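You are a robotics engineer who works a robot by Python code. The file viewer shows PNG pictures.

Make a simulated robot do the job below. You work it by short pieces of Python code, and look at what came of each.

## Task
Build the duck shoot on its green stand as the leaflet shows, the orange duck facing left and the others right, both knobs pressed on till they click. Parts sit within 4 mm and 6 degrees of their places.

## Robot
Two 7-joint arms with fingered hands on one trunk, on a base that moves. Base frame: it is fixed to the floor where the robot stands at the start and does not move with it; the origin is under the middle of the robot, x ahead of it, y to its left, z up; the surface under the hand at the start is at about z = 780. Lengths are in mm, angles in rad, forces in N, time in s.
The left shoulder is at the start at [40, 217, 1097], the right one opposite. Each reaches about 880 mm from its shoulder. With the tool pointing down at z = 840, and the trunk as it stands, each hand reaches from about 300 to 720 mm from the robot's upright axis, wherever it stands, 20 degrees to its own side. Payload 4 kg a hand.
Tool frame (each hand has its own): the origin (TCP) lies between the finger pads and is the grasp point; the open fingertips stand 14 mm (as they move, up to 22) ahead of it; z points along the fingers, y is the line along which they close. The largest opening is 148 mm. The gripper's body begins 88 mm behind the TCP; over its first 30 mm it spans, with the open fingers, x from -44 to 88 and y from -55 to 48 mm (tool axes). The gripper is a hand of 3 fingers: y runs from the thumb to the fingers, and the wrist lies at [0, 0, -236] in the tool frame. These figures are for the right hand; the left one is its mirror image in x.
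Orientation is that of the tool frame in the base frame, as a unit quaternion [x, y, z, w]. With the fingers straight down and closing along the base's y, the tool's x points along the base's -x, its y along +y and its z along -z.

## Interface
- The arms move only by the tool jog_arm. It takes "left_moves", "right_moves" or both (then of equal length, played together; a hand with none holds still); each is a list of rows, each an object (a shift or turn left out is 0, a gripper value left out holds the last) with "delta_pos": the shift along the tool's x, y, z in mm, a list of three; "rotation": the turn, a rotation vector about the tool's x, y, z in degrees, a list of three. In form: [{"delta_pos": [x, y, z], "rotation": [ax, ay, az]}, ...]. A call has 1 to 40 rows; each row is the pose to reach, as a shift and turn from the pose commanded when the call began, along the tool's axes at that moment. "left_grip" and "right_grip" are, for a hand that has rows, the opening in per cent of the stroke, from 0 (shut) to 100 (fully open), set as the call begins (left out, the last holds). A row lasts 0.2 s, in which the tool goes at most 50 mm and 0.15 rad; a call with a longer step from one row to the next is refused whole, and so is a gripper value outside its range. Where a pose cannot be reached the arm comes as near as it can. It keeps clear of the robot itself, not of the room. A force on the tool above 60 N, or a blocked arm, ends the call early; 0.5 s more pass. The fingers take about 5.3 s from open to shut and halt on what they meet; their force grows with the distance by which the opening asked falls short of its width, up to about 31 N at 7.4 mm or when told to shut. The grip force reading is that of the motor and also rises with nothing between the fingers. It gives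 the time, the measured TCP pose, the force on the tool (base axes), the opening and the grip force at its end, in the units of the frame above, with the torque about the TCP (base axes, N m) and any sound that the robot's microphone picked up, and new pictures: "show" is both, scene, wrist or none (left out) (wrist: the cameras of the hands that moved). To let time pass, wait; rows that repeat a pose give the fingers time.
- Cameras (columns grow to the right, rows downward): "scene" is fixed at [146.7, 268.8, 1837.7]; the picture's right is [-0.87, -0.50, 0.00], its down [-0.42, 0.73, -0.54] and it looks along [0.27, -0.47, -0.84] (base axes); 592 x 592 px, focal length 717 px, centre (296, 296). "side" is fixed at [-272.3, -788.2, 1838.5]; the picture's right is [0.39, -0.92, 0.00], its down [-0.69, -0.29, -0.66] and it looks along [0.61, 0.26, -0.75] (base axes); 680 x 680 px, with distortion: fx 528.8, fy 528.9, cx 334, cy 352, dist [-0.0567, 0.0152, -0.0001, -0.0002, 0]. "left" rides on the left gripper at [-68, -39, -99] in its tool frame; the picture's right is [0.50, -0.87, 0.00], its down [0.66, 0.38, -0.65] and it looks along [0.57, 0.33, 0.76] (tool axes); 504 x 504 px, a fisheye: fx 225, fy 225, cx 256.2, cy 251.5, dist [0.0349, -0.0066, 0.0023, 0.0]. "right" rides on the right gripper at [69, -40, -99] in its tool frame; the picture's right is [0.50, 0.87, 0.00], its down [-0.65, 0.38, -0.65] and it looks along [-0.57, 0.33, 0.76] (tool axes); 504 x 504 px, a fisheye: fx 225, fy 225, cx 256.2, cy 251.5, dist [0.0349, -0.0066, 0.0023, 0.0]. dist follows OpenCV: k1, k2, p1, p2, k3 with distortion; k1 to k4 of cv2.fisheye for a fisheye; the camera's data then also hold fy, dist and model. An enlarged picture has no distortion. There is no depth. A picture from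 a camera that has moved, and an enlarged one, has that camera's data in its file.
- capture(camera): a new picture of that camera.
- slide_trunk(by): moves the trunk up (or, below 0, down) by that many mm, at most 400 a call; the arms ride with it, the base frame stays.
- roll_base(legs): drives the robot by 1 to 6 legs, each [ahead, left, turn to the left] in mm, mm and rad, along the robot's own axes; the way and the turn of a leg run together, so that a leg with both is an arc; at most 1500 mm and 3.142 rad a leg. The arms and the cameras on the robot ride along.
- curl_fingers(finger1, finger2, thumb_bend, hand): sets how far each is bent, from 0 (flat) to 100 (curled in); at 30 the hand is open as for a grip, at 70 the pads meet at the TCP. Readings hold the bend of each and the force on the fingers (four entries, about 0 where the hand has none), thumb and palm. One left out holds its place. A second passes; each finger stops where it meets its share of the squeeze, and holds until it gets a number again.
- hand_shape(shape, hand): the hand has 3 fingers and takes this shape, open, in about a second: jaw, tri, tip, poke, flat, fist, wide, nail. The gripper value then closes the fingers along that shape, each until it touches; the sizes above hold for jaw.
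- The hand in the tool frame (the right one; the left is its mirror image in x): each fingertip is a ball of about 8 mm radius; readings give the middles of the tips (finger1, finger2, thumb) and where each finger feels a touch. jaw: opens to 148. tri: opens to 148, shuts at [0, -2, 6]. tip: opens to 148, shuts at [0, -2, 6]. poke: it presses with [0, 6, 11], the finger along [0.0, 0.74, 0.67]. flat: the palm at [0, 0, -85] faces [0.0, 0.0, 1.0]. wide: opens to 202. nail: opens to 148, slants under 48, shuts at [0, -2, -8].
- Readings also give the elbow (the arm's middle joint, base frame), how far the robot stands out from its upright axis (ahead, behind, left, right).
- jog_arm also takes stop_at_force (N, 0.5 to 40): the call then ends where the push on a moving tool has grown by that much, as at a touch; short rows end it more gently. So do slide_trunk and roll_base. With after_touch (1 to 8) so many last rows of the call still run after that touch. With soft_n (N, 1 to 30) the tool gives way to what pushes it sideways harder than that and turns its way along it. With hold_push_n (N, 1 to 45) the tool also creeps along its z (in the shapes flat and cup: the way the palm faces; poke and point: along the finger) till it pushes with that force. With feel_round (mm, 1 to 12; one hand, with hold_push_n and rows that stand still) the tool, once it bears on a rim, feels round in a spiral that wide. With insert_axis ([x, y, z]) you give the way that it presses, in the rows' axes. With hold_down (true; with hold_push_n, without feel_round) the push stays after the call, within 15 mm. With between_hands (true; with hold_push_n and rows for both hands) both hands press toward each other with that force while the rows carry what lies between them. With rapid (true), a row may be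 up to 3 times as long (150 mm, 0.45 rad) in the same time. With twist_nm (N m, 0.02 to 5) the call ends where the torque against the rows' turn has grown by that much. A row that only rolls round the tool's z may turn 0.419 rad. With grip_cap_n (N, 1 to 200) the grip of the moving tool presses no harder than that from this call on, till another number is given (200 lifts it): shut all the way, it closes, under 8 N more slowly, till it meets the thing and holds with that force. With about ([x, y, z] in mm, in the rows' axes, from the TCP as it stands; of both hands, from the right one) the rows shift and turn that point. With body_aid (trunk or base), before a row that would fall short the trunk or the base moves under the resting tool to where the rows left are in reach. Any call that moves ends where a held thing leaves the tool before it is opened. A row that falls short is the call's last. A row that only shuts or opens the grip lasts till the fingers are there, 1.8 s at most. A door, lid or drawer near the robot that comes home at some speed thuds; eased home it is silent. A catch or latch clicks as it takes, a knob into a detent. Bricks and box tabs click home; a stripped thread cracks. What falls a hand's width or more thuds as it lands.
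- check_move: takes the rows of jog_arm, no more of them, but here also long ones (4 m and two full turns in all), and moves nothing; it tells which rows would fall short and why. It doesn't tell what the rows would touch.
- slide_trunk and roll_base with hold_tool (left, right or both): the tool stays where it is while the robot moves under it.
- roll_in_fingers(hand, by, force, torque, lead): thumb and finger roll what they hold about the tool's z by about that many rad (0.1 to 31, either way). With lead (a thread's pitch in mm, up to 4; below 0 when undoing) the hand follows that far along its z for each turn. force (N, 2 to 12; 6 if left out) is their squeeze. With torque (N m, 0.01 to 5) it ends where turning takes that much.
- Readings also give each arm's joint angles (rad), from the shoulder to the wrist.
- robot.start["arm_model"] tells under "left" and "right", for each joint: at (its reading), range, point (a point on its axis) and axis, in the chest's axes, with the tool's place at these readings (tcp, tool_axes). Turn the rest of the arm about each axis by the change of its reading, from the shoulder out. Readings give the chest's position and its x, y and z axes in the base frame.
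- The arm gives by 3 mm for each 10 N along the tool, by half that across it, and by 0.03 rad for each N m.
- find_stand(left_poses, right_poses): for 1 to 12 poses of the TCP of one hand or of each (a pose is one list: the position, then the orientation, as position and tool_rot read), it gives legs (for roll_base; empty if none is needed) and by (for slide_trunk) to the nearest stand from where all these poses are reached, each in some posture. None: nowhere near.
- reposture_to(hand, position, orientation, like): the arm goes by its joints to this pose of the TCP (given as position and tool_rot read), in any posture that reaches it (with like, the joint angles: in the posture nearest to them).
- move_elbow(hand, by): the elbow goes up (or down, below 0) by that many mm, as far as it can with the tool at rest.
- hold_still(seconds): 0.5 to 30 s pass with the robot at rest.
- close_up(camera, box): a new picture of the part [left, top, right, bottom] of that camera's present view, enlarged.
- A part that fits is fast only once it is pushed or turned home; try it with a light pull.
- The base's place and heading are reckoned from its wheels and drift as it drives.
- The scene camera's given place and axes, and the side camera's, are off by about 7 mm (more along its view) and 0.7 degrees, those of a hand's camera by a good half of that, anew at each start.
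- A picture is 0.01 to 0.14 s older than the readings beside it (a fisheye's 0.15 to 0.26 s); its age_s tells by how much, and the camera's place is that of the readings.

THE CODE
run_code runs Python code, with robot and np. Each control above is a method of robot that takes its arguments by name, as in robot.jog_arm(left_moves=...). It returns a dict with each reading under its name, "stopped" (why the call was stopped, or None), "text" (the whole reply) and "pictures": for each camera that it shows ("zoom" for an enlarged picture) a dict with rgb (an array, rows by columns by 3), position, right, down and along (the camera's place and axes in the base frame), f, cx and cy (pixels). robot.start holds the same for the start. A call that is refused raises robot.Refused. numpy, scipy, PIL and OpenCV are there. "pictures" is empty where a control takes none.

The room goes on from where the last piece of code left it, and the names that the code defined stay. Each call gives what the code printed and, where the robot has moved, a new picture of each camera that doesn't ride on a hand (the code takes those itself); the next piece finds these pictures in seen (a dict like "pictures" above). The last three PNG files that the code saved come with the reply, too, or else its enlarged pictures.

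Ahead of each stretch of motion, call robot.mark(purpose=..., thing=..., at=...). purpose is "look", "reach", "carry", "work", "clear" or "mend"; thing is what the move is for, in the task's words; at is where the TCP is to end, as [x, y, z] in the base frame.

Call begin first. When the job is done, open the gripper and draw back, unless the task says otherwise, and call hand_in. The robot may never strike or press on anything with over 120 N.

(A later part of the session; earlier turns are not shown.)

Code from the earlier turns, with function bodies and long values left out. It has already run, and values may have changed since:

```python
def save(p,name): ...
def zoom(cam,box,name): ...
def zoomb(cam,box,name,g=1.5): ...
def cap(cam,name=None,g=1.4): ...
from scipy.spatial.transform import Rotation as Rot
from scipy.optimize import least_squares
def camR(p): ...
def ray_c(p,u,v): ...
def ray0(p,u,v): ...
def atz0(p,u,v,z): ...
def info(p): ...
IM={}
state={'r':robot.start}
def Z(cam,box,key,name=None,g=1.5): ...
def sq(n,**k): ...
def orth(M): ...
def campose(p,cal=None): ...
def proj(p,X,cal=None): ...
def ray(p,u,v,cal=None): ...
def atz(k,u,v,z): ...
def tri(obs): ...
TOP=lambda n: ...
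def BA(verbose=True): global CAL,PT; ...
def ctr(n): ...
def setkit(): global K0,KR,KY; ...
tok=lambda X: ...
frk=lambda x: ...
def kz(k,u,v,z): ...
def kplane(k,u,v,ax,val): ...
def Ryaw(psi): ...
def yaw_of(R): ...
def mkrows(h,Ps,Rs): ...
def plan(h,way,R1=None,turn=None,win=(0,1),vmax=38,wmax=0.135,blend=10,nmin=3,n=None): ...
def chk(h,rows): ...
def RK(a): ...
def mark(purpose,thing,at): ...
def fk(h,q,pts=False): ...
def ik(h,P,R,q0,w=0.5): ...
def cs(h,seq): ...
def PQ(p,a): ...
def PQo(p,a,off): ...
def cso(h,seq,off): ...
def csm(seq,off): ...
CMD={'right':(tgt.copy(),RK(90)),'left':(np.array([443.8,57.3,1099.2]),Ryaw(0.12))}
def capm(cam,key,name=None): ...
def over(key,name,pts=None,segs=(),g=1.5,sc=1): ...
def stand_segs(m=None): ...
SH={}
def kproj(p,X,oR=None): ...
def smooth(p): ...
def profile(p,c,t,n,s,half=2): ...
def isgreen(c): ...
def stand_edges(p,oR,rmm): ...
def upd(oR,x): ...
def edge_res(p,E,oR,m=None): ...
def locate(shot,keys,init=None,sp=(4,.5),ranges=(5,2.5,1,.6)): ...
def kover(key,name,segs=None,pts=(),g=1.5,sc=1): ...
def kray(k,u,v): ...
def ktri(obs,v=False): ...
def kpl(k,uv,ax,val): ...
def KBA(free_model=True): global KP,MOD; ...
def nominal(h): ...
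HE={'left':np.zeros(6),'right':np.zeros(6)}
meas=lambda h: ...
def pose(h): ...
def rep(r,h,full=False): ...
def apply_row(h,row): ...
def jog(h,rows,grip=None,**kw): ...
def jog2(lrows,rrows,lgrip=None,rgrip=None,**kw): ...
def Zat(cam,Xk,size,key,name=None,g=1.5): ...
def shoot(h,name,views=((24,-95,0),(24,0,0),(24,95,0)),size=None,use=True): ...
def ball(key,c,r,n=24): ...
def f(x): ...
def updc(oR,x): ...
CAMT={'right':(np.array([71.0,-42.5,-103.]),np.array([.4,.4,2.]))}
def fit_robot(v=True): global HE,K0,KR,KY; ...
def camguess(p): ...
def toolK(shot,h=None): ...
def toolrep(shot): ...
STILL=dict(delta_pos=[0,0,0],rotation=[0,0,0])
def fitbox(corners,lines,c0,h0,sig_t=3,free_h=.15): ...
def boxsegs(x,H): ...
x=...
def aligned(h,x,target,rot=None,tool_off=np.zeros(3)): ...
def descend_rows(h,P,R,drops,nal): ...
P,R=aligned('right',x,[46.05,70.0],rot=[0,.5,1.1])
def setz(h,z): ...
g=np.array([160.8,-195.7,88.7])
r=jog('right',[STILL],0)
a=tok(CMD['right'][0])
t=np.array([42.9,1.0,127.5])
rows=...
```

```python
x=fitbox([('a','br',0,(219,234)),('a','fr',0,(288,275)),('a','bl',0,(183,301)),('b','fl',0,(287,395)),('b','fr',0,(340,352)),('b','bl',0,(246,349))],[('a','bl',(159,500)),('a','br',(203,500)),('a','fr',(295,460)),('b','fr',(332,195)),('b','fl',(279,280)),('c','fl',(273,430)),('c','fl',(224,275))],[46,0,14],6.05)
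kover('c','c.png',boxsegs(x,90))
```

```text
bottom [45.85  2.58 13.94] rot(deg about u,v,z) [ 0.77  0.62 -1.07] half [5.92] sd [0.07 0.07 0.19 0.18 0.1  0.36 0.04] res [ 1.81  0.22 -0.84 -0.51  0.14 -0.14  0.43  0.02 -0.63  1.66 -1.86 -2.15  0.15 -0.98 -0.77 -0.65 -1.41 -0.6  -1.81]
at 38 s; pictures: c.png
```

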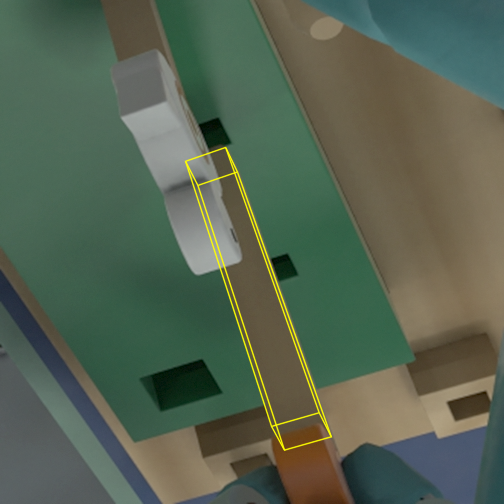

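```python
P,R=aligned('right',x,[46.05,0.0]); print(P)
rows=descend_rows('right',P,R,[1.5,2.5,3,2]+[1.2]*5+[2,3,4,4,3]+[1.2]*8,3)
mark('carry','orange duck',frk(P-[0,0,35]))
r=jog('right',rows,stop_at_force=5)
Zat('right',(46,0,8),84,'a','a.png');
```

```text
[ 41.88  -0.13 127.47]
t=42.7 stop=stopped in row 21 (right hand): the force on the tool changed by as much as was asked; the commanded pose now lies on the row's line, as far along as the tool got right kit=[41.22  0.79 93.36] cmd=[41.88 -0.13 86.87] yawK=90.56 zaxK=[ 0.45 -0.75] F=[-0.05 -1.17  1.4 ] T=[-0.01  0.05  0.  ] w=14.6 g=30.0
  tips [[4.1, 5.9, 3.2], [-5.2, 5.6, 3.6], [0.2, -14.9, 4.2]] ff [26.3, 25.7, 0.0, 0.1, 40.0, 0.0] q [1.787, 0.438, -1.669, 1.983, -1.974, 1.817, 1.255]
  extra {'right_touch': [[2.9, 2.9, 5.3], [-5.0, 2.1, 5.1], [0.2, -11.4, 4.5]], "right joints allow a turn about the tool's z of": [2.269, -4.189], 'stopped in row 21 (right hand)': "the force on the tool changed by as much as was asked; the commanded pose now lies on the row's line, as far along as the tool got"}
at 43 s; pictures: scene, side, a.png
```

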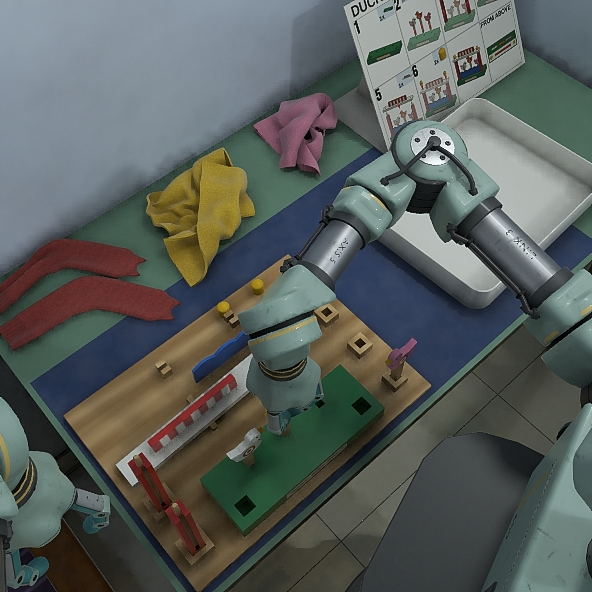

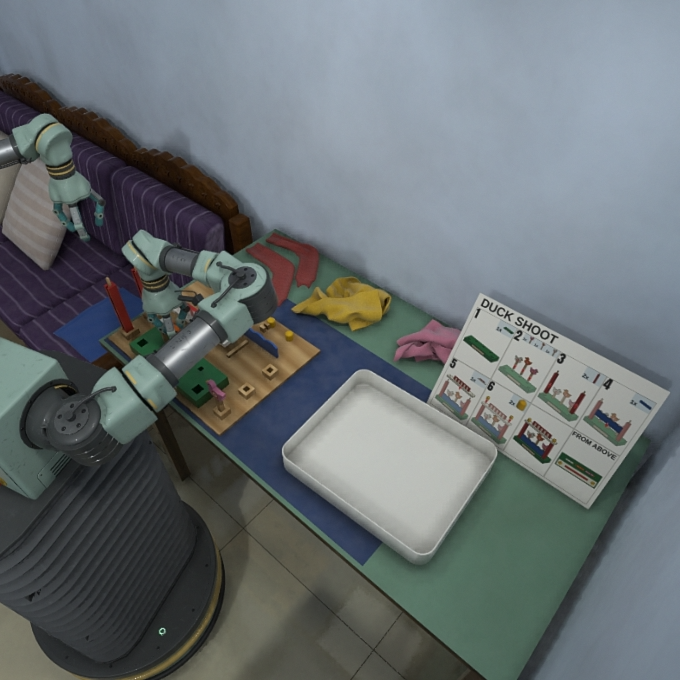

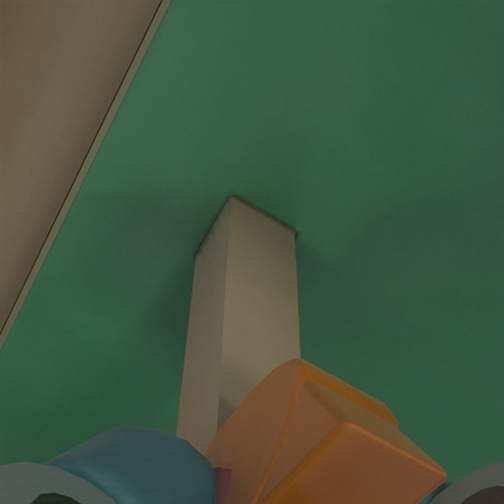

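```python
setz('right',92.6); a=tok(CMD['right'][0])
mark('clear','orange duck',frk(a)); jog('right',[STILL],33)
g=np.array([0.3,-195.7,56.5]); mark('reach','pink duck',frk(g))
rows=plan('right',[frk(a+[0,0,68]),frk(g+[0,0,85]),frk(g)],RK(90),vmax=36,blend=10); t=robot.check_move(right_moves=rows)['text']; print(t)
if state['r']['right_gripper_width']>42 and 'every row' in t: jog('right',rows)
Zat('scene',(4,-195,40),100,'s11','a.png'); Z('right',[178,130,338,290],'f4','b.png');
```

```text
t=44.2 stop=None right kit=[41.28  0.6  92.96] cmd=[41.88 -0.13 92.6 ] yawK=90.56 zaxK=[ 0.54 -0.82] F=[ 0.18 -0.57  0.2 ] T=[0.01 0.   0.02] w=48.2 g=0.0
  tips [[27.8, 16.0, 6.6], [-26.8, 15.6, 5.8], [0.7, -33.1, 5.9]] ff [0.0, 0.0, 0.0, 0.0, 0.0, 0.1] q [1.787, 0.44, -1.669, 1.984, -1.976, 1.815, 1.257]
  extra {'left_mean force': [0.03, 0.16, -0.04], 'right_mean force': [-0.01, -0.1, 0.49], "right joints allow a turn about the tool's z of": [2.269, -4.189]}
every row is in reach
right fingertips at the last pose, as now bent (base frame): [[257.0, -268.0, 871.0], [274.0, -216.0, 871.0], [312.0, -256.0, 871.0]]
t=47.8 stop=None right kit=[   0.57 -196.35   56.66] cmd=[   0.3 -195.7   56.5] yawK=90.15 zaxK=[-0.28  0.2 ] F=[-0.79  0.17  0.  ] T=[ 0.02 -0.02 -0.01] w=48.3 g=0.0
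  tips [[27.8, 16.0, 6.6], [-28.1, 16.0, 5.8], [0.7, -33.1, 5.9]] ff [0.1, 0.0, 0.1, 0.0, 0.1, 0.0] q [1.752, 1.042, -1.724, 2.461, -2.079, 1.81, 1.147]
  extra {"right joints allow a turn about the tool's z of": [2.443, -4.363]}
at 48 s; pictures: scene, side, a.png, b.png
```

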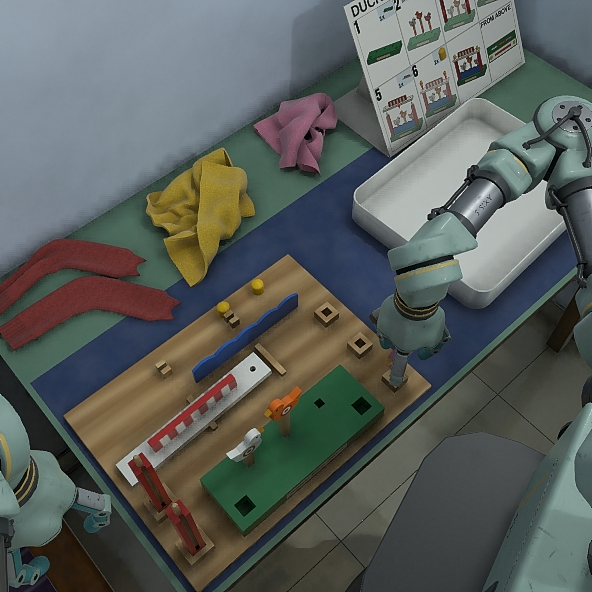

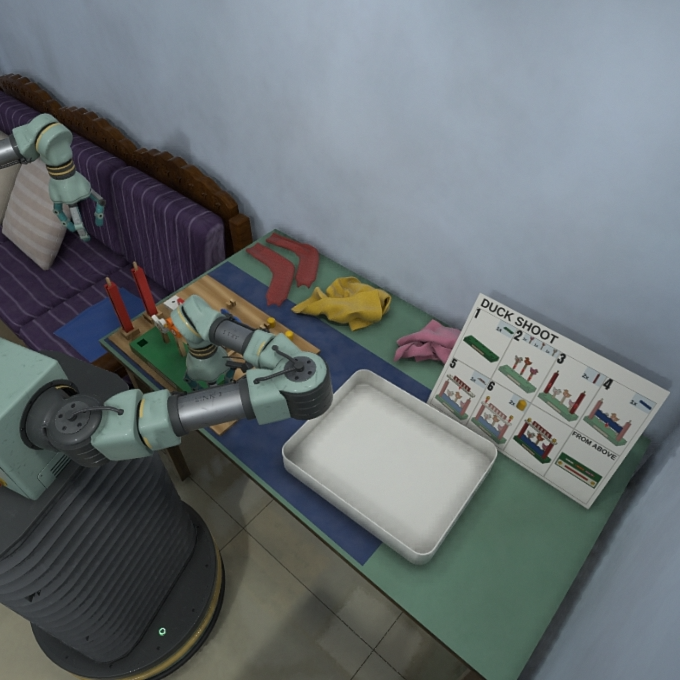

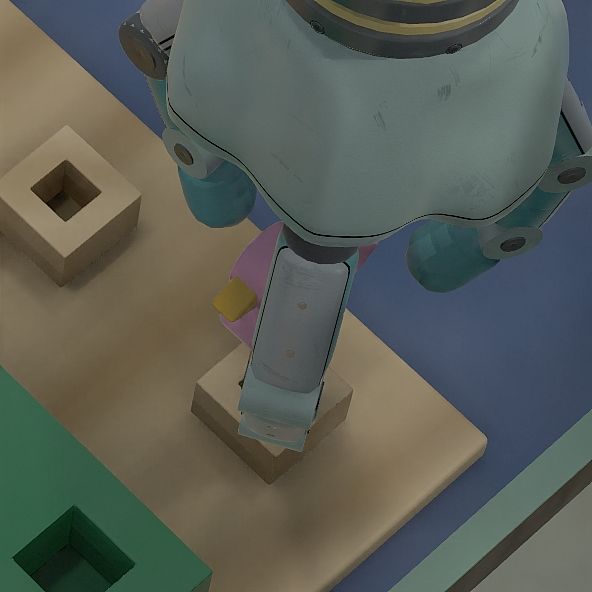

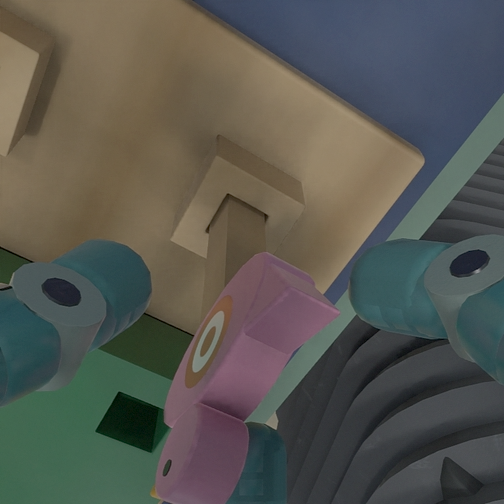

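```python
print('tails',kpl('s3',(294,59),0,157.8),kpl('s4',(487,262),0,-2.3),'beak',kpl('s3',(117,182),0,160.5))
r=jog('right',[STILL],0)
a=tok(CMD['right'][0]); t=np.array([50.6,-70.6,95.5])
rows=plan('right',[frk(a+[0,0,58]),frk(t+[0,-4,22]),frk(t)],RK(270),turn=180,win=(.17,.85),vmax=26,wmax=.14,blend=8); tx=robot.check_move(right_moves=rows)['text']; print(len(rows),tx)
if 8<r['right_gripper_width']<17 and 'every row' in tx:
    mark('carry','pink duck',frk((50.6,-70,61))); jog('right',rows)
    shoot('right','R5',views=((24,0,0),(24,85,0),(24,-95,0))); toolrep('R5'); shoot('left','L5',use=False)
    Zat('right',(46,-70,8),84,'a','a.png'); Zat('scene',(46,-70,25),70,'b','b.png'); Zat('left',(46,-70,30),60,'c','c.png');
```

```text
tails [ 157.8  -223.35  104.21] [  -2.3  -222.47   73.57] beak [ 160.5  -163.15  103.54]
t=50.1 stop=None right kit=[   0.68 -195.05   55.96] cmd=[   0.3 -195.7   56.5] yawK=90.15 zaxK=[-0.28  0.2 ] F=[1.05 0.65 0.2 ] T=[-0.03  0.01  0.  ] w=15.2 g=31.0
  tips [[6.1, 6.9, 3.7], [-5.1, 5.8, 2.3], [-0.1, -16.2, 4.5]] ff [0.0, 0.1, 0.1, 0.0, 28.7, 0.0] q [1.751, 1.038, -1.723, 2.457, -2.079, 1.81, 1.148]
  extra {'left_mean force': [-0.05, 0.02, 0.02], 'right_mean force': [-0.12, 0.0, 0.37], 'right_touch': [None, None, [-0.1, -10.6, 4.3]], "right joints allow a turn about the tool's z of": [2.443, -4.363]}
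28 every row is in reach
right fingertips at the last pose, as now bent (base frame): [[374.0, -139.0, 913.0], [371.0, -149.0, 913.0], [351.0, -137.0, 912.0]]
t=56.1 stop=None right kit=[ 50.77 -70.55  94.46] cmd=[ 50.6 -70.6  95.5] yawK=-90.11 zaxK=[-0.25  0.04] F=[-0.76  0.07 -0.2 ] T=[-0.02 -0.06  0.01] w=15.1 g=30.8
  tips [[6.1, 6.9, 3.7], [-5.1, 5.8, 2.3], [-0.1, -16.2, 4.5]] ff [0.1, 0.1, 0.1, 0.1, 28.3, 0.0] q [1.963, 0.623, -1.885, 2.105, -1.812, 1.606, -1.908]
  extra {'right_touch': [None, None, [0.2, -11.0, 4.2]], "right joints allow a turn about the tool's z of": [5.585, -1.047]}
R5 n 106 med px 0.26 dx [ 0.06 -1.84  2.7   0.08 -0.2   0.06] sd [0.65 0.35 0.13 0.15 0.1  0.08] o [  8.99  -0.04 203.17]
R5 tool seen at [ 50.26 -70.97  99.82] minus cmd [-0.34 -0.37  4.32] rot err [ 0.11  0.43 -0.13] minus meas [-0.51 -0.42  5.36]
L5 n 247 med px 0.15 dx [ 1.06 -1.63 -0.15  0.12 -0.19 -0.18] sd [0.4  0.1  0.33 0.05 0.04 0.04] o [ 88.46 378.92 342.08]
at 56 s; pictures: scene, side, a.png, b.png, c.png
```

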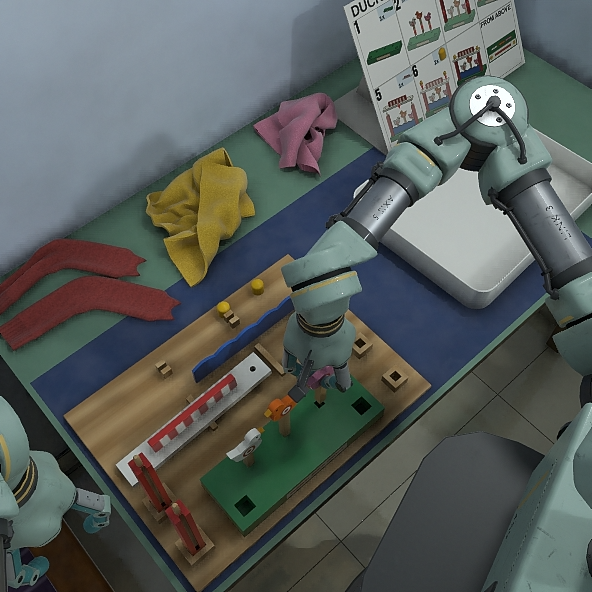

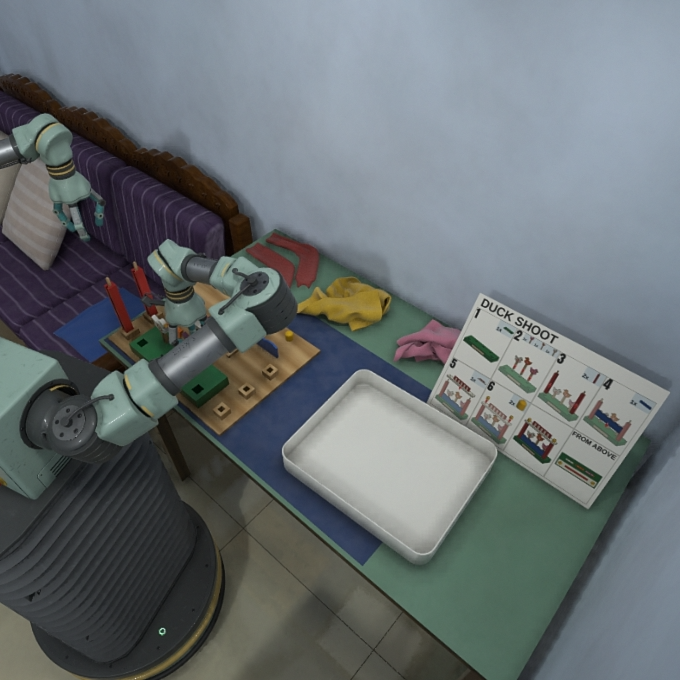

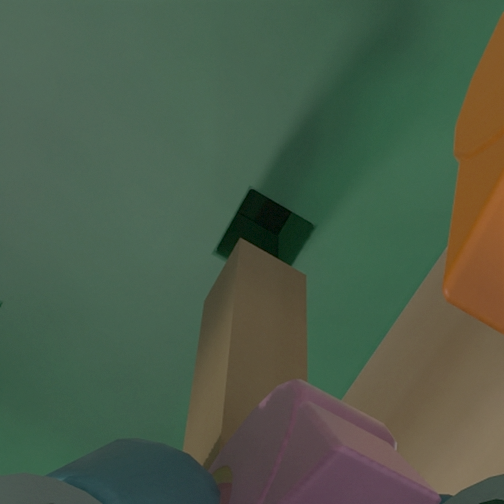

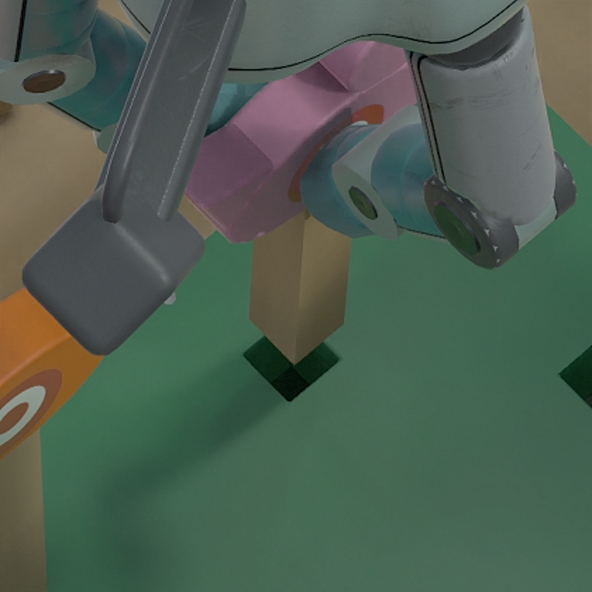

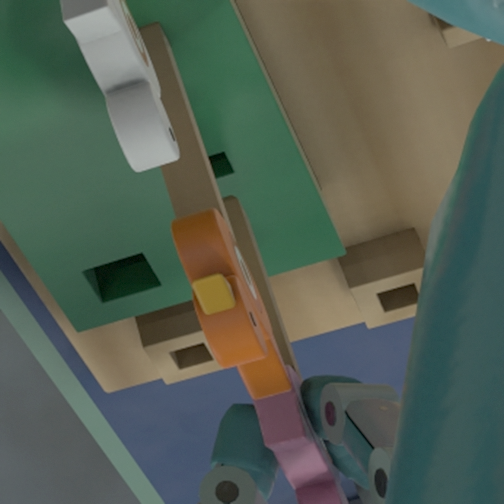

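```python
x=fitbox([('a','fl',0,(239,237)),('a','bl',0,(306,275)),('a','fr',0,(203,305)),('b','fl',0,(295,365)),('b','fr',0,(345,322)),('b','bl',0,(249,318))],[('a','fr',(183,450)),('a','fl',(222,430)),('a','bl',(307,375)),('b','fr',(351,240)),('b','fl',(305,220)),('b','bl',(252,245))],[46,-70,17],6.0)
kover('c','c.png',boxsegs(x,60)); kover('a','a.png',boxsegs(x,60)+stand_segs())
```

```text
bottom [ 45.43 -71.11  17.55] rot(deg about u,v,z) [-0.52 -0.69  1.01] half [6.07] sd [0.22 0.3  0.82 0.48 0.3  0.41 0.04] res [ 0.25 -4.1   0.37 -5.16  1.11 -7.27  3.   -6.23  2.22 -6.    2.26 -5.44  0.12 -0.86  1.91 -0.85  0.8  -1.15]
at 56 s; pictures: c.png, a.png
```

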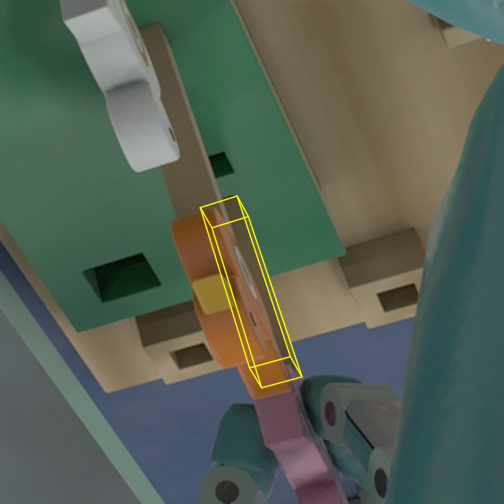

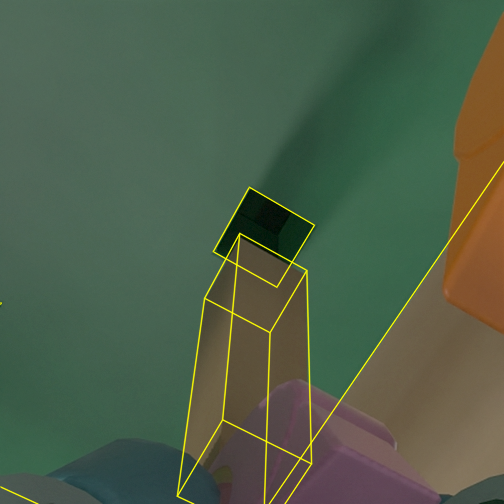

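```python
r=robot.capture(camera='right'); print(r['text'],r['taken'],r['pictures']['right']['age_s'])
shoot('right','R5',views=((24,0,0),(24,85,0),(24,-95,0))); toolrep('R5')
Zat('right',(46,-70,8),84,'a','a.png'); Zat('scene',(46,-70,25),70,'b','b.png'); Zat('side',(46,-70,30),70,'d','c.png');
```

```text
taken  0.217
R5 n 103 med px 0.25 dx [-0.15 -1.79  2.66  0.04 -0.16  0.08] sd [0.62 0.33 0.13 0.14 0.1  0.08] o [  8.77   0.01 203.13]
R5 tool seen at [ 50.15 -70.94  99.84] minus cmd [-0.45 -0.34  4.34] rot err [ 0.1   0.38 -0.12] minus meas [-0.62 -0.39  5.38]
at 56 s; pictures: a.png, b.png, c.png
```

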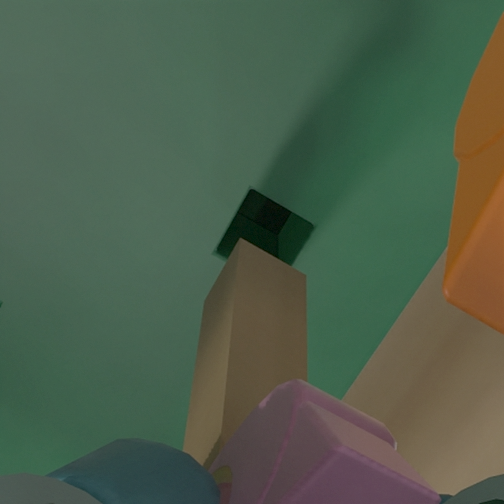

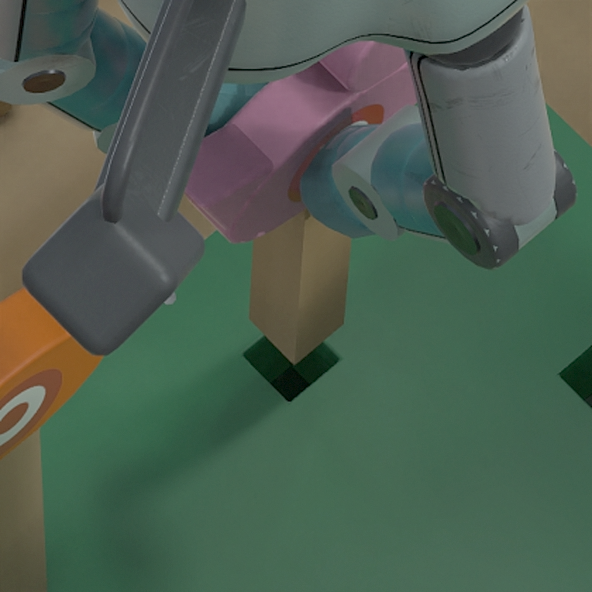

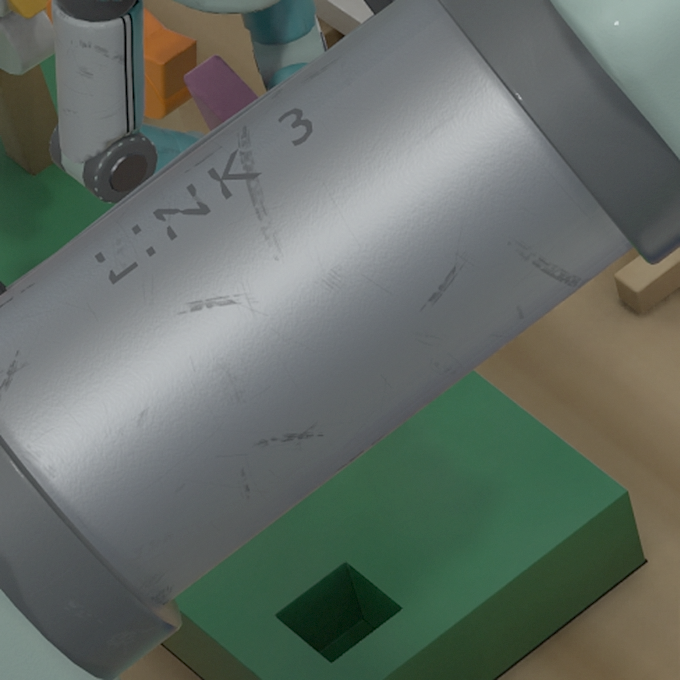

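```python
rep(robot.hold_still(seconds=0.5),'right')
shoot('right','R5',views=((24,0,0),(24,85,0),(24,-95,0))); toolrep('R5'); shoot('left','L5',use=False)
Zat('right',(46,-70,8),84,'a','a.png'); Zat('scene',(46,-70,25),70,'b','b.png'); Zat('left',(46,-70,20),40,'c','c.png');
```

```text
t=56.6 stop=None right kit=[ 50.77 -70.55  94.16] cmd=[ 50.6 -70.6  95.5] yawK=-90.11 zaxK=[-0.25  0.04] F=[ 0.09 -0.29  0.7 ] T=[ 0.02 -0.03  0.  ] w=15.1 g=31.2
  tips [[6.1, 6.9, 3.7], [-5.1, 5.8, 2.3], [-0.1, -16.2, 4.5]] ff [0.0, 0.0, 0.0, 0.0, 28.5, 0.0] q [1.962, 0.623, -1.885, 2.105, -1.813, 1.604, -1.908]
  extra {'left_mean force': [0.0, 0.01, 0.1], 'right_mean force': [0.21, 0.24, -0.1], 'right_touch': [None, None, [0.5, -11.0, 4.1]]}
R5 n 103 med px 0.27 dx [-0.26 -0.57  0.49  0.08 -0.13  0.1 ] sd [0.61 0.33 0.13 0.14 0.1  0.07] o [  8.69   1.13 200.66]
R5 tool seen at [ 50.17 -69.66  97.31] minus cmd [-0.43  0.94  1.81] rot err [ 0.18  0.34 -0.11] minus meas [-0.6   0.89  3.14]
L5 n 249 med px 0.15 dx [ 0.62 -1.99  0.06  0.15 -0.18 -0.16] sd [0.41 0.1  0.33 0.05 0.04 0.04] o [ 87.96 378.76 342.39]
at 57 s; pictures: scene, side, a.png, b.png, c.png
```

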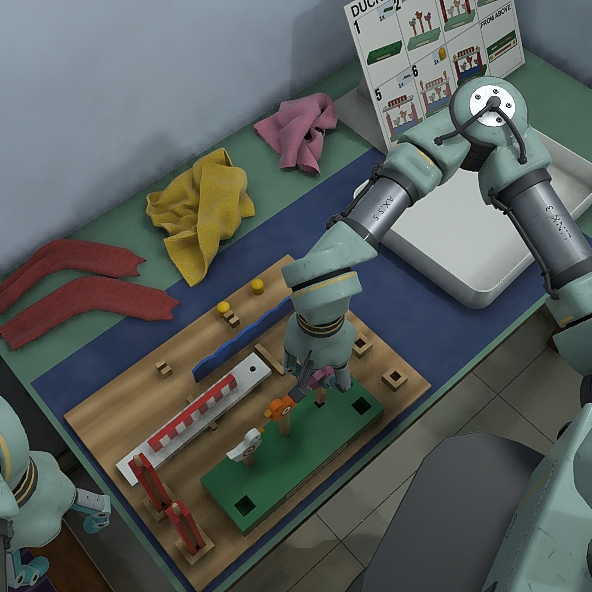

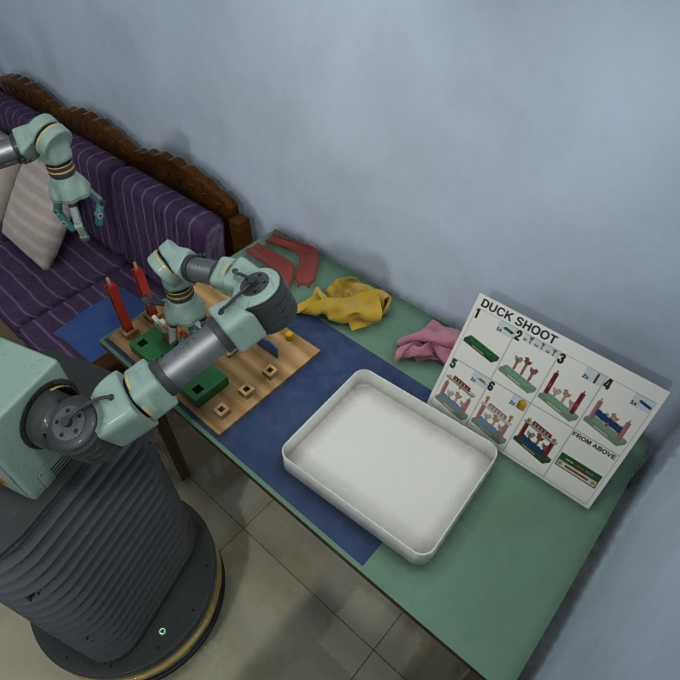

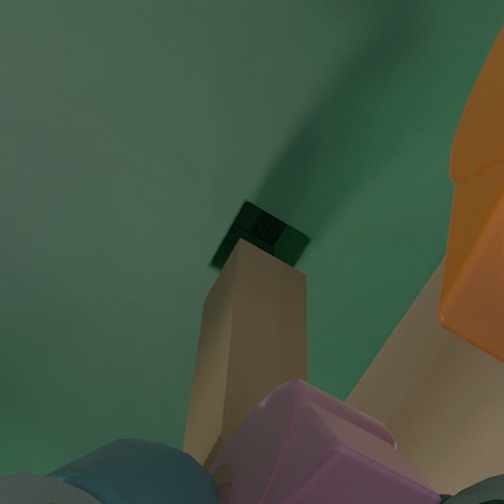

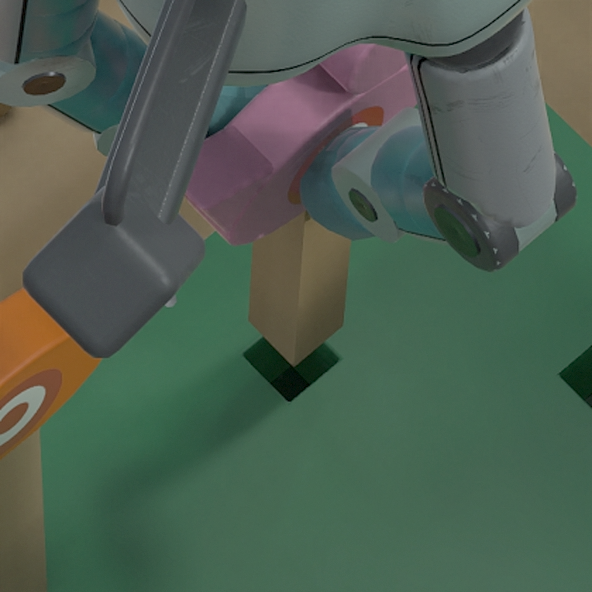

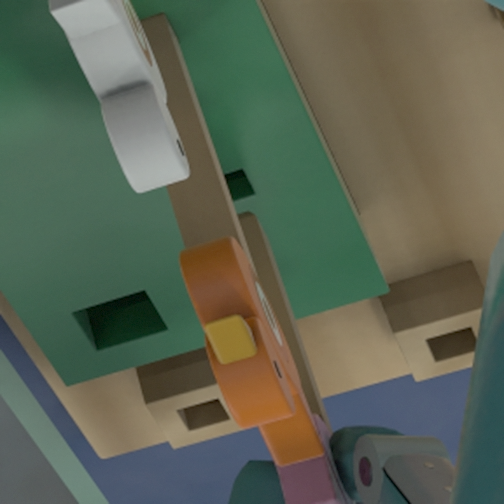

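```python
x=fitbox([('a','fl',0,(239,237)),('a','bl',0,(306,275)),('a','fr',0,(203,305)),('b','fl',0,(294,368)),('b','fr',0,(344,325)),('b','bl',0,(248,320)),('c','bl',0,(253,216))],[('a','fr',(183,450)),('a','fl',(222,430)),('a','bl',(307,375)),('b','fr',(350,242)),('b','fl',(304,220)),('b','bl',(251,245))],[46,-70,15.8],6.0)
kover('c','c.png',boxsegs(x,60))
```

```text
bottom [ 45.38 -70.12  15.98] rot(deg about u,v,z) [1.18 0.22 0.97] half [6.11] sd [0.11 0.15 0.36 0.45 0.27 0.41 0.04] res [-1.79  0.5  -1.02 -0.73 -1.19 -3.16 -0.09 -2.32 -0.6  -1.46 -1.05 -0.41  1.98 -1.15  0.28 -0.7   0.13  0.02  0.48  0.3 ]
at 57 s; pictures: c.png
```

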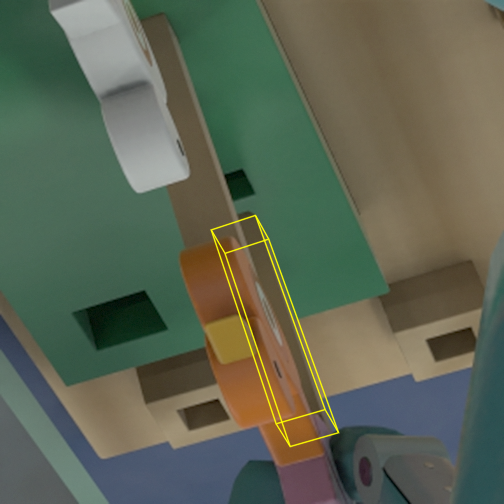

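```python
P,R=aligned('right',x,[46.15,-70.0],rot=[.5,.1,.9]); print(P)
rows=descend_rows('right',P,R,[2,3.5,3.5,2]+[1.2]*5+[2,3,4,4,3]+[1.2]*8,3)
mark('carry','pink duck',frk(P-[0,0,36]))
r=jog('right',rows,stop_at_force=5)
Zat('scene',(46,-70,25),70,'b','b.png');
```

```text
[ 51.23 -69.87  95.51]
t=61.3 stop=stopped in row 21 (right hand): the force on the tool changed by as much as was asked; the commanded pose now lies on the row's line, as far along as the tool got right kit=[ 51.21 -70.62  59.66] cmd=[ 51.23 -69.87  52.91] yawK=-91.00 zaxK=[-0.02 -0.41] F=[ 0.25 -0.13  0.9 ] T=[-0.04  0.02  0.  ] w=15.3 g=31.2
  tips [[6.1, 6.9, 3.7], [-5.1, 5.8, 2.3], [-0.1, -16.2, 4.5]] ff [0.0, 0.1, 0.1, 0.1, 28.9, 0.0] q [1.89, 0.613, -1.918, 2.117, -1.887, 1.557, -1.836]
  extra {'right_touch': [None, None, [0.3, -10.6, 4.6]], "right joints allow a turn about the tool's z of": [5.585, -1.222], 'stopped in row 21 (right hand)': "the force on the tool changed by as much as was asked; the commanded pose now lies on the row's line, as far along as the tool got"}
at 61 s; pictures: scene, side, b.png
```

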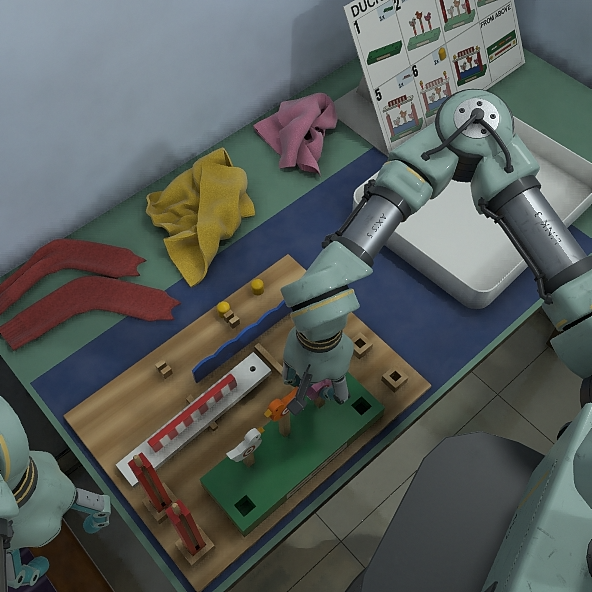

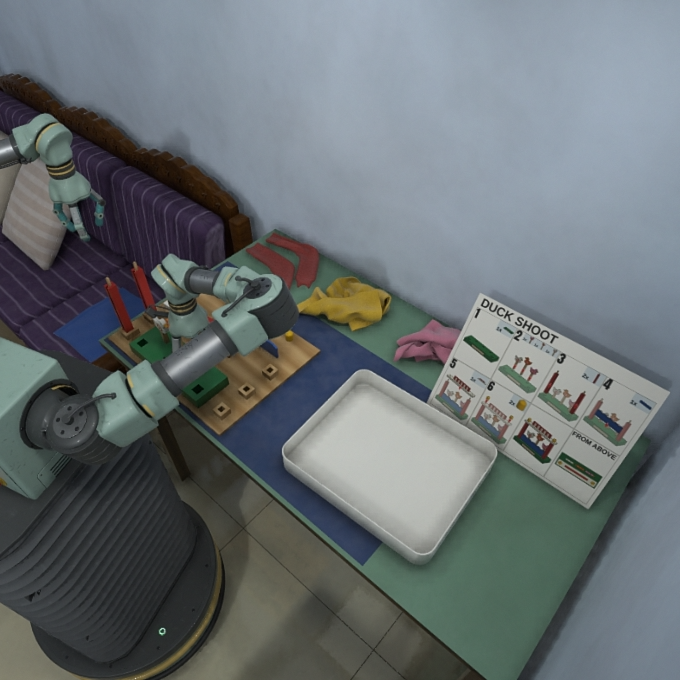

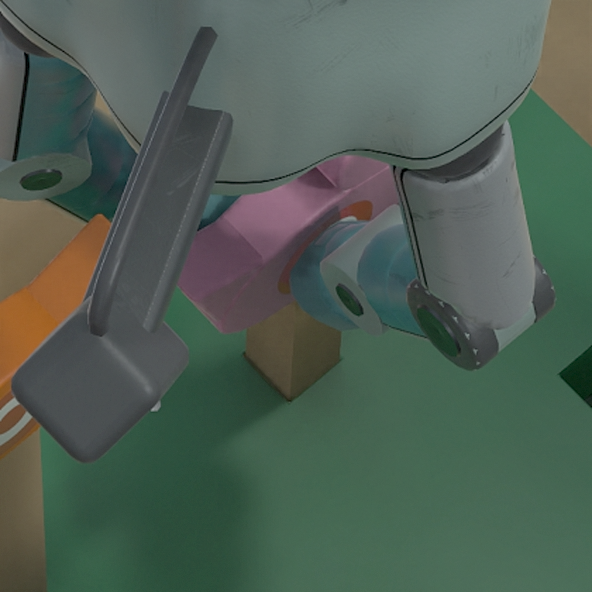

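```python
def cap_in_tool(key,uv,shot,az,w):
    o,R=toolK(shot); oc,d=kray(key,*uv); oc=(oc-o)@R; d=d@R; a=np.radians(az); e=np.array([np.cos(a),np.sin(a),0]); t=np.array([-e[1],e[0],0]); X=oc+d*(w-oc@t)/(d@t); return X@e,X[2]
print('thumb mid open',cap_in_tool('f1',(176,290),'R2',270,12),'finger mid open',cap_in_tool('f2',(308,296),'R2',30,-9.5))
print('thumb mid shut',cap_in_tool('b',(458,235),'R5',270,12),'thumb distal',cap_in_tool('b',(362,205),'R5',270,8.5))
for s in('R1','R2','R3','R4','L2'): pass
toolrep('L5'); print(HE)
Z('left',[70,150,210,290],'g1','a.png')['shot']='L5'; Z('left',[285,160,425,300],'g2','b.png')['shot']='L5'; Zat('side',(50,312,260),90,'g3','c.png');
```

```text
thumb mid open (np.float64(59.19609085389058), np.float64(-46.150004655788926)) finger mid open (np.float64(57.35543387266268), np.float64(-42.81269446781661))
thumb mid shut (np.float64(53.418513790424925), np.float64(-47.46466174905811)) thumb distal (np.float64(28.536065021140985), np.float64(-15.371245800014435))
L5 tool seen at [ 47.11 313.27 245.38] minus cmd [-3.43  0.72  0.22] rot err [ 0.2   0.41 -0.16] minus meas [-0.45 -0.39 -1.08]
{'left': array([ 1.31, -0.09,  3.01, -0.32,  0.19, -0.29]), 'right': array([-1.04, -0.46, -5.01,  0.27, -0.  , -0.16])}
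at 61 s; pictures: a.png, b.png, c.png
```

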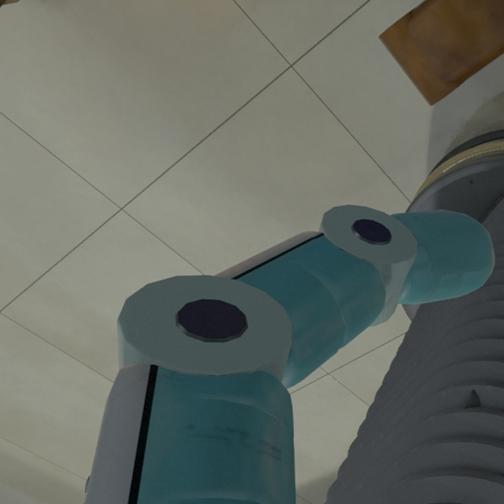

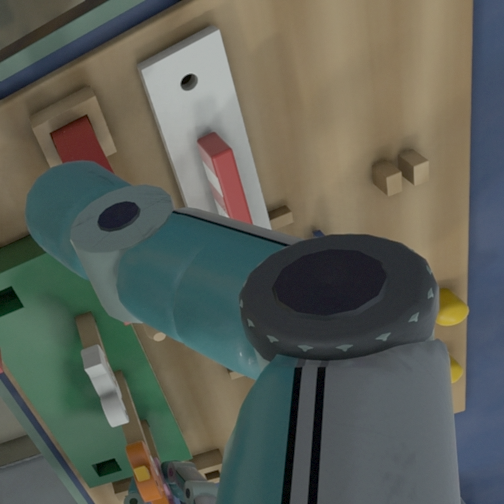

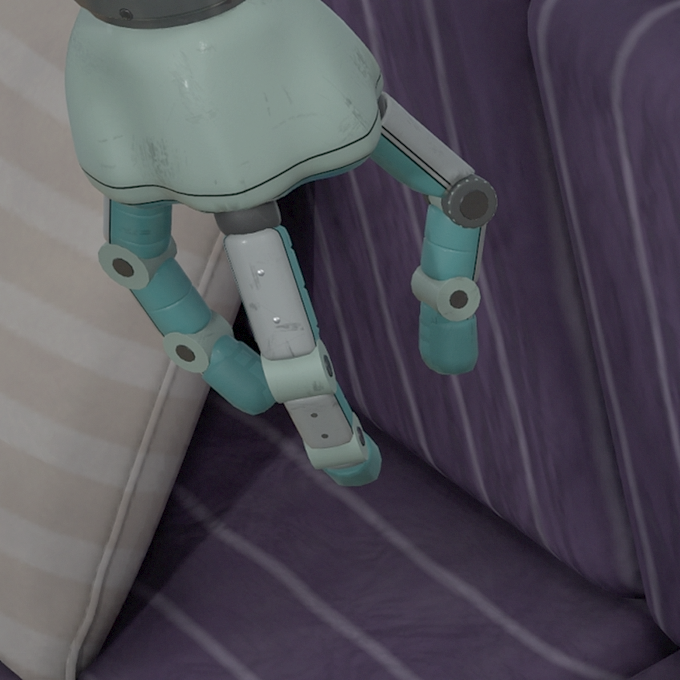

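```python
capsL=[('g1',1,0,1,(371,231)),('g1',1,1,1,(212,320)),('g2',2,2,-1,(118,216)),('g2',2,3,-1,(329,281)),('g3',1,1,-1,(123,267)),('g3',1,0,-1,(185,353)),('g3',0,1,-1,(330,370)),('g3',0,0,-1,(362,435)),('g3',2,2,1,(458,299)),('g3',2,3,1,(474,205))]
T0=toolK('L5'); g0=np.array([49.4,-11,8.5,58.3,-42,9.5,44.3,-15.6,8.5,60,-46,12])
def f(x):
    o,R=upd(T0,x); res=[]
    for k,fi,j,sd,uv in capsL:
        az=np.radians([30,150,270][fi]); e=np.array([np.cos(az),np.sin(az),0]); t=np.array([-e[1],e[0],0]); r_,z_,w_=x[6+3*j:9+3*j]
        X=o+R@(e*r_+t*w_*sd+[0,0,z_]); oc,Rc=SH[IM[k]['shot']]; mm=((X-oc)@Rc)[2]/IM[k]['f']
        res.append((kproj(IM[k],X)-uv)*mm/.35)
    return np.concatenate(res+[x[:3]/3,x[3:6]/.25,(x[6:]-g0)/np.array([1,1,.5,1.5,1.5,1,.7,.5,.5,2,2,1.5])])
s=least_squares(f,np.r_[np.zeros(6),g0]); print(s.x,np.sqrt(np.diag(np.linalg.inv(s.jac.T@s.jac)))[:6]); print(s.fun)
T=upd(T0,s.x); ct=(SH['L5'][0]-T[0])@T[1]; print('tool',T[0],'cam in tool',ct)
CAMT['left']=(ct,np.array([.5,.5,2.])); Kold=(K0.copy(),KR.copy()); fit_robot()
for s_ in('R2','R3','R4','R5','L2','L3','L4','L5'): toolrep(s_)
```

```text
[ -1.52   0.76   0.47  -0.07  -0.17  -0.27  50.19 -10.88   8.56  59.28 -42.94   8.84  44.04 -15.51   8.8   59.59 -46.49  12.11] [0.24 0.27 0.53 0.23 0.19 0.15]
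[ 1.13 -0.04  0.04 -0.34  0.73  0.09  0.31 -0.08 -0.21  0.84 -0.43 -0.92 -0.66 -0.58  0.01  0.6  -0.42  0.27 -0.25  0.27 -0.51  0.25  0.16 -0.28 -0.68 -1.07
  0.79  0.12  0.12  0.65 -0.62 -0.66 -0.38  0.19  0.6  -0.21 -0.25  0.07]
tool [ 45.59 314.03 245.84] cam in tool [-65.46 -41.4  -96.47]
   R0 [ 0.4  -0.17  0.95 -0.1   0.08  0.01]
   L0 [-0.27  0.18 -0.36 -0.06  0.18 -0.08]
   R1 [-2.04  1.5   0.94 -0.03 -0.15 -0.06]
   L1 [-1.42 -1.94  1.16  0.12 -0.36 -0.05]
   R2 [ 0.94 -0.25 -1.05  0.09  0.07 -0.07]
   L2 [-0.32  0.83 -0.65 -0.11 -0.07  0.06]
   R3 [ 1.19 -1.   -0.25  0.1   0.22 -0.01]
   R4 [ 1.59  0.16 -0.55  0.05  0.07  0.01]
   R5 [-0.06  0.69 -0.2   0.04  0.06  0.13]
kit [340.2  -60.14 819.98  -0.04  -0.08 -17.63] [0.45 0.45 1.22 0.05 0.05 0.09]
left [ 2.57 -0.73  2.95 -0.35  0.14 -0.23] [0.4  0.85 0.97 0.08 0.09 0.1 ]
right [-0.93 -0.34 -4.98  0.34 -0.09 -0.09] [0.31 0.82 0.95 0.06 0.08 0.08]
odo [-0.65  0.12  0.01]
R2 tool seen at [  76.98 -192.1   122.82] minus cmd [-0.36  0.36  0.4 ] rot err [-0.02  0.07  0.02] minus meas [ 0.47 -0.2  -1.1 ]
R3 tool seen at [40.98 68.83 96.57] minus cmd [ 0.04 -0.93  0.31] rot err [-0.14 -0.01 -0.21] minus meas [-1.09  1.8   0.45]
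R4 tool seen at [ 41.68   1.17 128.81] minus cmd [-0.46 -0.19  1.05] rot err [ 0.02 -0.02  0.08] minus meas [-0.52 -0.74  1.49]
R5 tool seen at [ 50.24 -69.63  97.35] minus cmd [0.3  0.61 1.59] rot err [ 0.13  0.29 -0.07] minus meas [0.13 0.56 2.93]
L2 tool seen at [ 47.6  312.69 244.62] minus cmd [-1.74 -0.23 -0.8 ] rot err [ 0.23  0.51 -0.14] minus meas [-0.35 -0.27 -1.51]
L3 tool seen at [ 46.01 314.28 246.06] minus cmd [-3.33  1.36  0.64] rot err [ 0.24  0.4  -0.18] minus meas [-1.3  -0.36 -0.26]
L4 tool seen at [ 46.67 313.97 246.69] minus cmd [-2.67  1.05  1.27] rot err [ 0.31  0.49 -0.2 ] minus meas [ 0.55 -1.14 -0.13]
L5 tool seen at [ 45.87 313.45 245.72] minus cmd [-3.47  0.53  0.31] rot err [ 0.23  0.39 -0.17] minus meas [-0.48 -0.58 -1.  ]
at 61 s; pictures: none, as the robot has not moved
```

```python
setz('right',59.6); a=tok(CMD['right'][0])
mark('clear','pink duck',frk(a)); jog('right',[STILL],30)
CMD['left']=(frk((46.5,313.6,245.7)),KR@toolK('L5')[1])
park=np.array([235,-150,257.])
rr=plan('right',[frk(a+[0,0,110]),frk(park)],RK(270),vmax=32,blend=14)
lr=plan('left',[frk((11.3,200,222)),frk((11.3,200,192))],RK(90),n=len(rr),blend=10)
tx=robot.check_move(left_moves=lr,right_moves=rr)['text']; print(len(rr),tx)
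if state['r']['right_gripper_width']>38 and 'every row' in tx:
    mark('reach','red post',frk((11.3,200,131))); jog2(lr+[lr[-1]],rr,33,None)
    shoot('left','L6'); toolrep('L6'); shoot('right','R6'); toolrep('R6')
    Zat('left',(30,200,120),170,'a','a.png'); capm('right','_r','b.png');
```

```text
t=62.6 stop=None right kit=[ 50.39 -70.41  59.62] cmd=[ 50.57 -69.5   59.6 ] yawK=-90.92 zaxK=[-0.02 -0.41] F=[ 0.95 -0.01  0.1 ] T=[-0.01  0.03  0.02] w=42.7 g=0.1
  tips [[24.9, 15.2, 6.5], [-25.6, 14.6, 6.5], [0.6, -30.0, 6.0]] ff [0.0, 0.0, 0.0, 0.0, 0.0, 0.0] q [1.89, 0.613, -1.918, 2.117, -1.888, 1.555, -1.834]
  extra {'left_mean force': [0.01, -0.07, -0.03], 'right_mean force': [-0.08, 0.01, 0.63], "right joints allow a turn about the tool's z of": [5.585, -1.222]}
14 every row is in reach
left fingertips at the last pose, as now bent (base frame): [[404.0, 162.0, 1007.0], [385.0, 103.0, 1007.0], [446.0, 116.0, 1007.0]]
right fingertips at the last pose, as now bent (base frame): [[541.0, -255.0, 1071.0], [525.0, -303.0, 1071.0], [490.0, -265.0, 1071.0]]
t=65.8 stop=None left kit=[ 13.21 198.77 193.92] cmd=[ 11.3 200.  192. ] yawK=90.23 zaxK=[ 0.03 -0.16] F=[-0.94  0.33  0.3 ] T=[ 0.04 -0.03  0.02] w=48.7 g=0.1
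  tips [[-28.0, 16.2, 5.9], [27.9, 15.6, 5.4], [0.5, -33.0, 6.8]] ff [0.0, 0.0, 0.0, 0.0, 0.1, 0.0] q [1.958, 0.552, -1.614, 1.815, -1.883, 2.012, 0.295]
t=65.8 stop=None right kit=[ 236.16 -149.45  257.02] cmd=[ 235. -150.  257.] yawK=-89.87 zaxK=[-0.35  0.11] F=[ 0.26  0.19 -0.9 ] T=[ 0.02  0.01 -0.02] w=42.9 g=0.1
  tips [[26.2, 14.9, 6.4], [-25.7, 15.4, 5.1], [0.6, -30.0, 6.0]] ff [0.0, 0.0, 0.0, 0.0, 0.1, 0.1] q [2.213, 0.562, -2.082, 1.201, -1.702, 2.021, -2.99]
  extra {"left joints allow a turn about the tool's z of": [3.316, -3.142], "right joints allow a turn about the tool's z of": [6.109, 0.0]}
L6 n 154 med px 0.18 dx [ 2.89 -0.32  0.69  0.17 -0.57  0.08] sd [0.41 0.1  0.28 0.05 0.05 0.04] o [ 55.44 263.91 291.4 ]
L6 tool seen at [ 13.59 198.57 194.66] minus cmd [ 2.29 -1.43  2.66] rot err [ 0.19  0.23 -0.37] minus meas [ 0.39 -0.21  0.74]
R6 n 227 med px 0.15 dx [-1.82  0.38  0.51  0.13  0.19  0.07] sd [0.62 1.19 0.5  0.14 0.08 0.12] o [193.25 -78.06 362.59]
R6 tool seen at [ 235.2  -148.57  259.27] minus cmd [0.2  1.43 2.27] rot err [0.2  0.17 0.16] minus meas [-0.96  0.89  2.25]
at 66 s; pictures: scene, side, a.png, b.png
```

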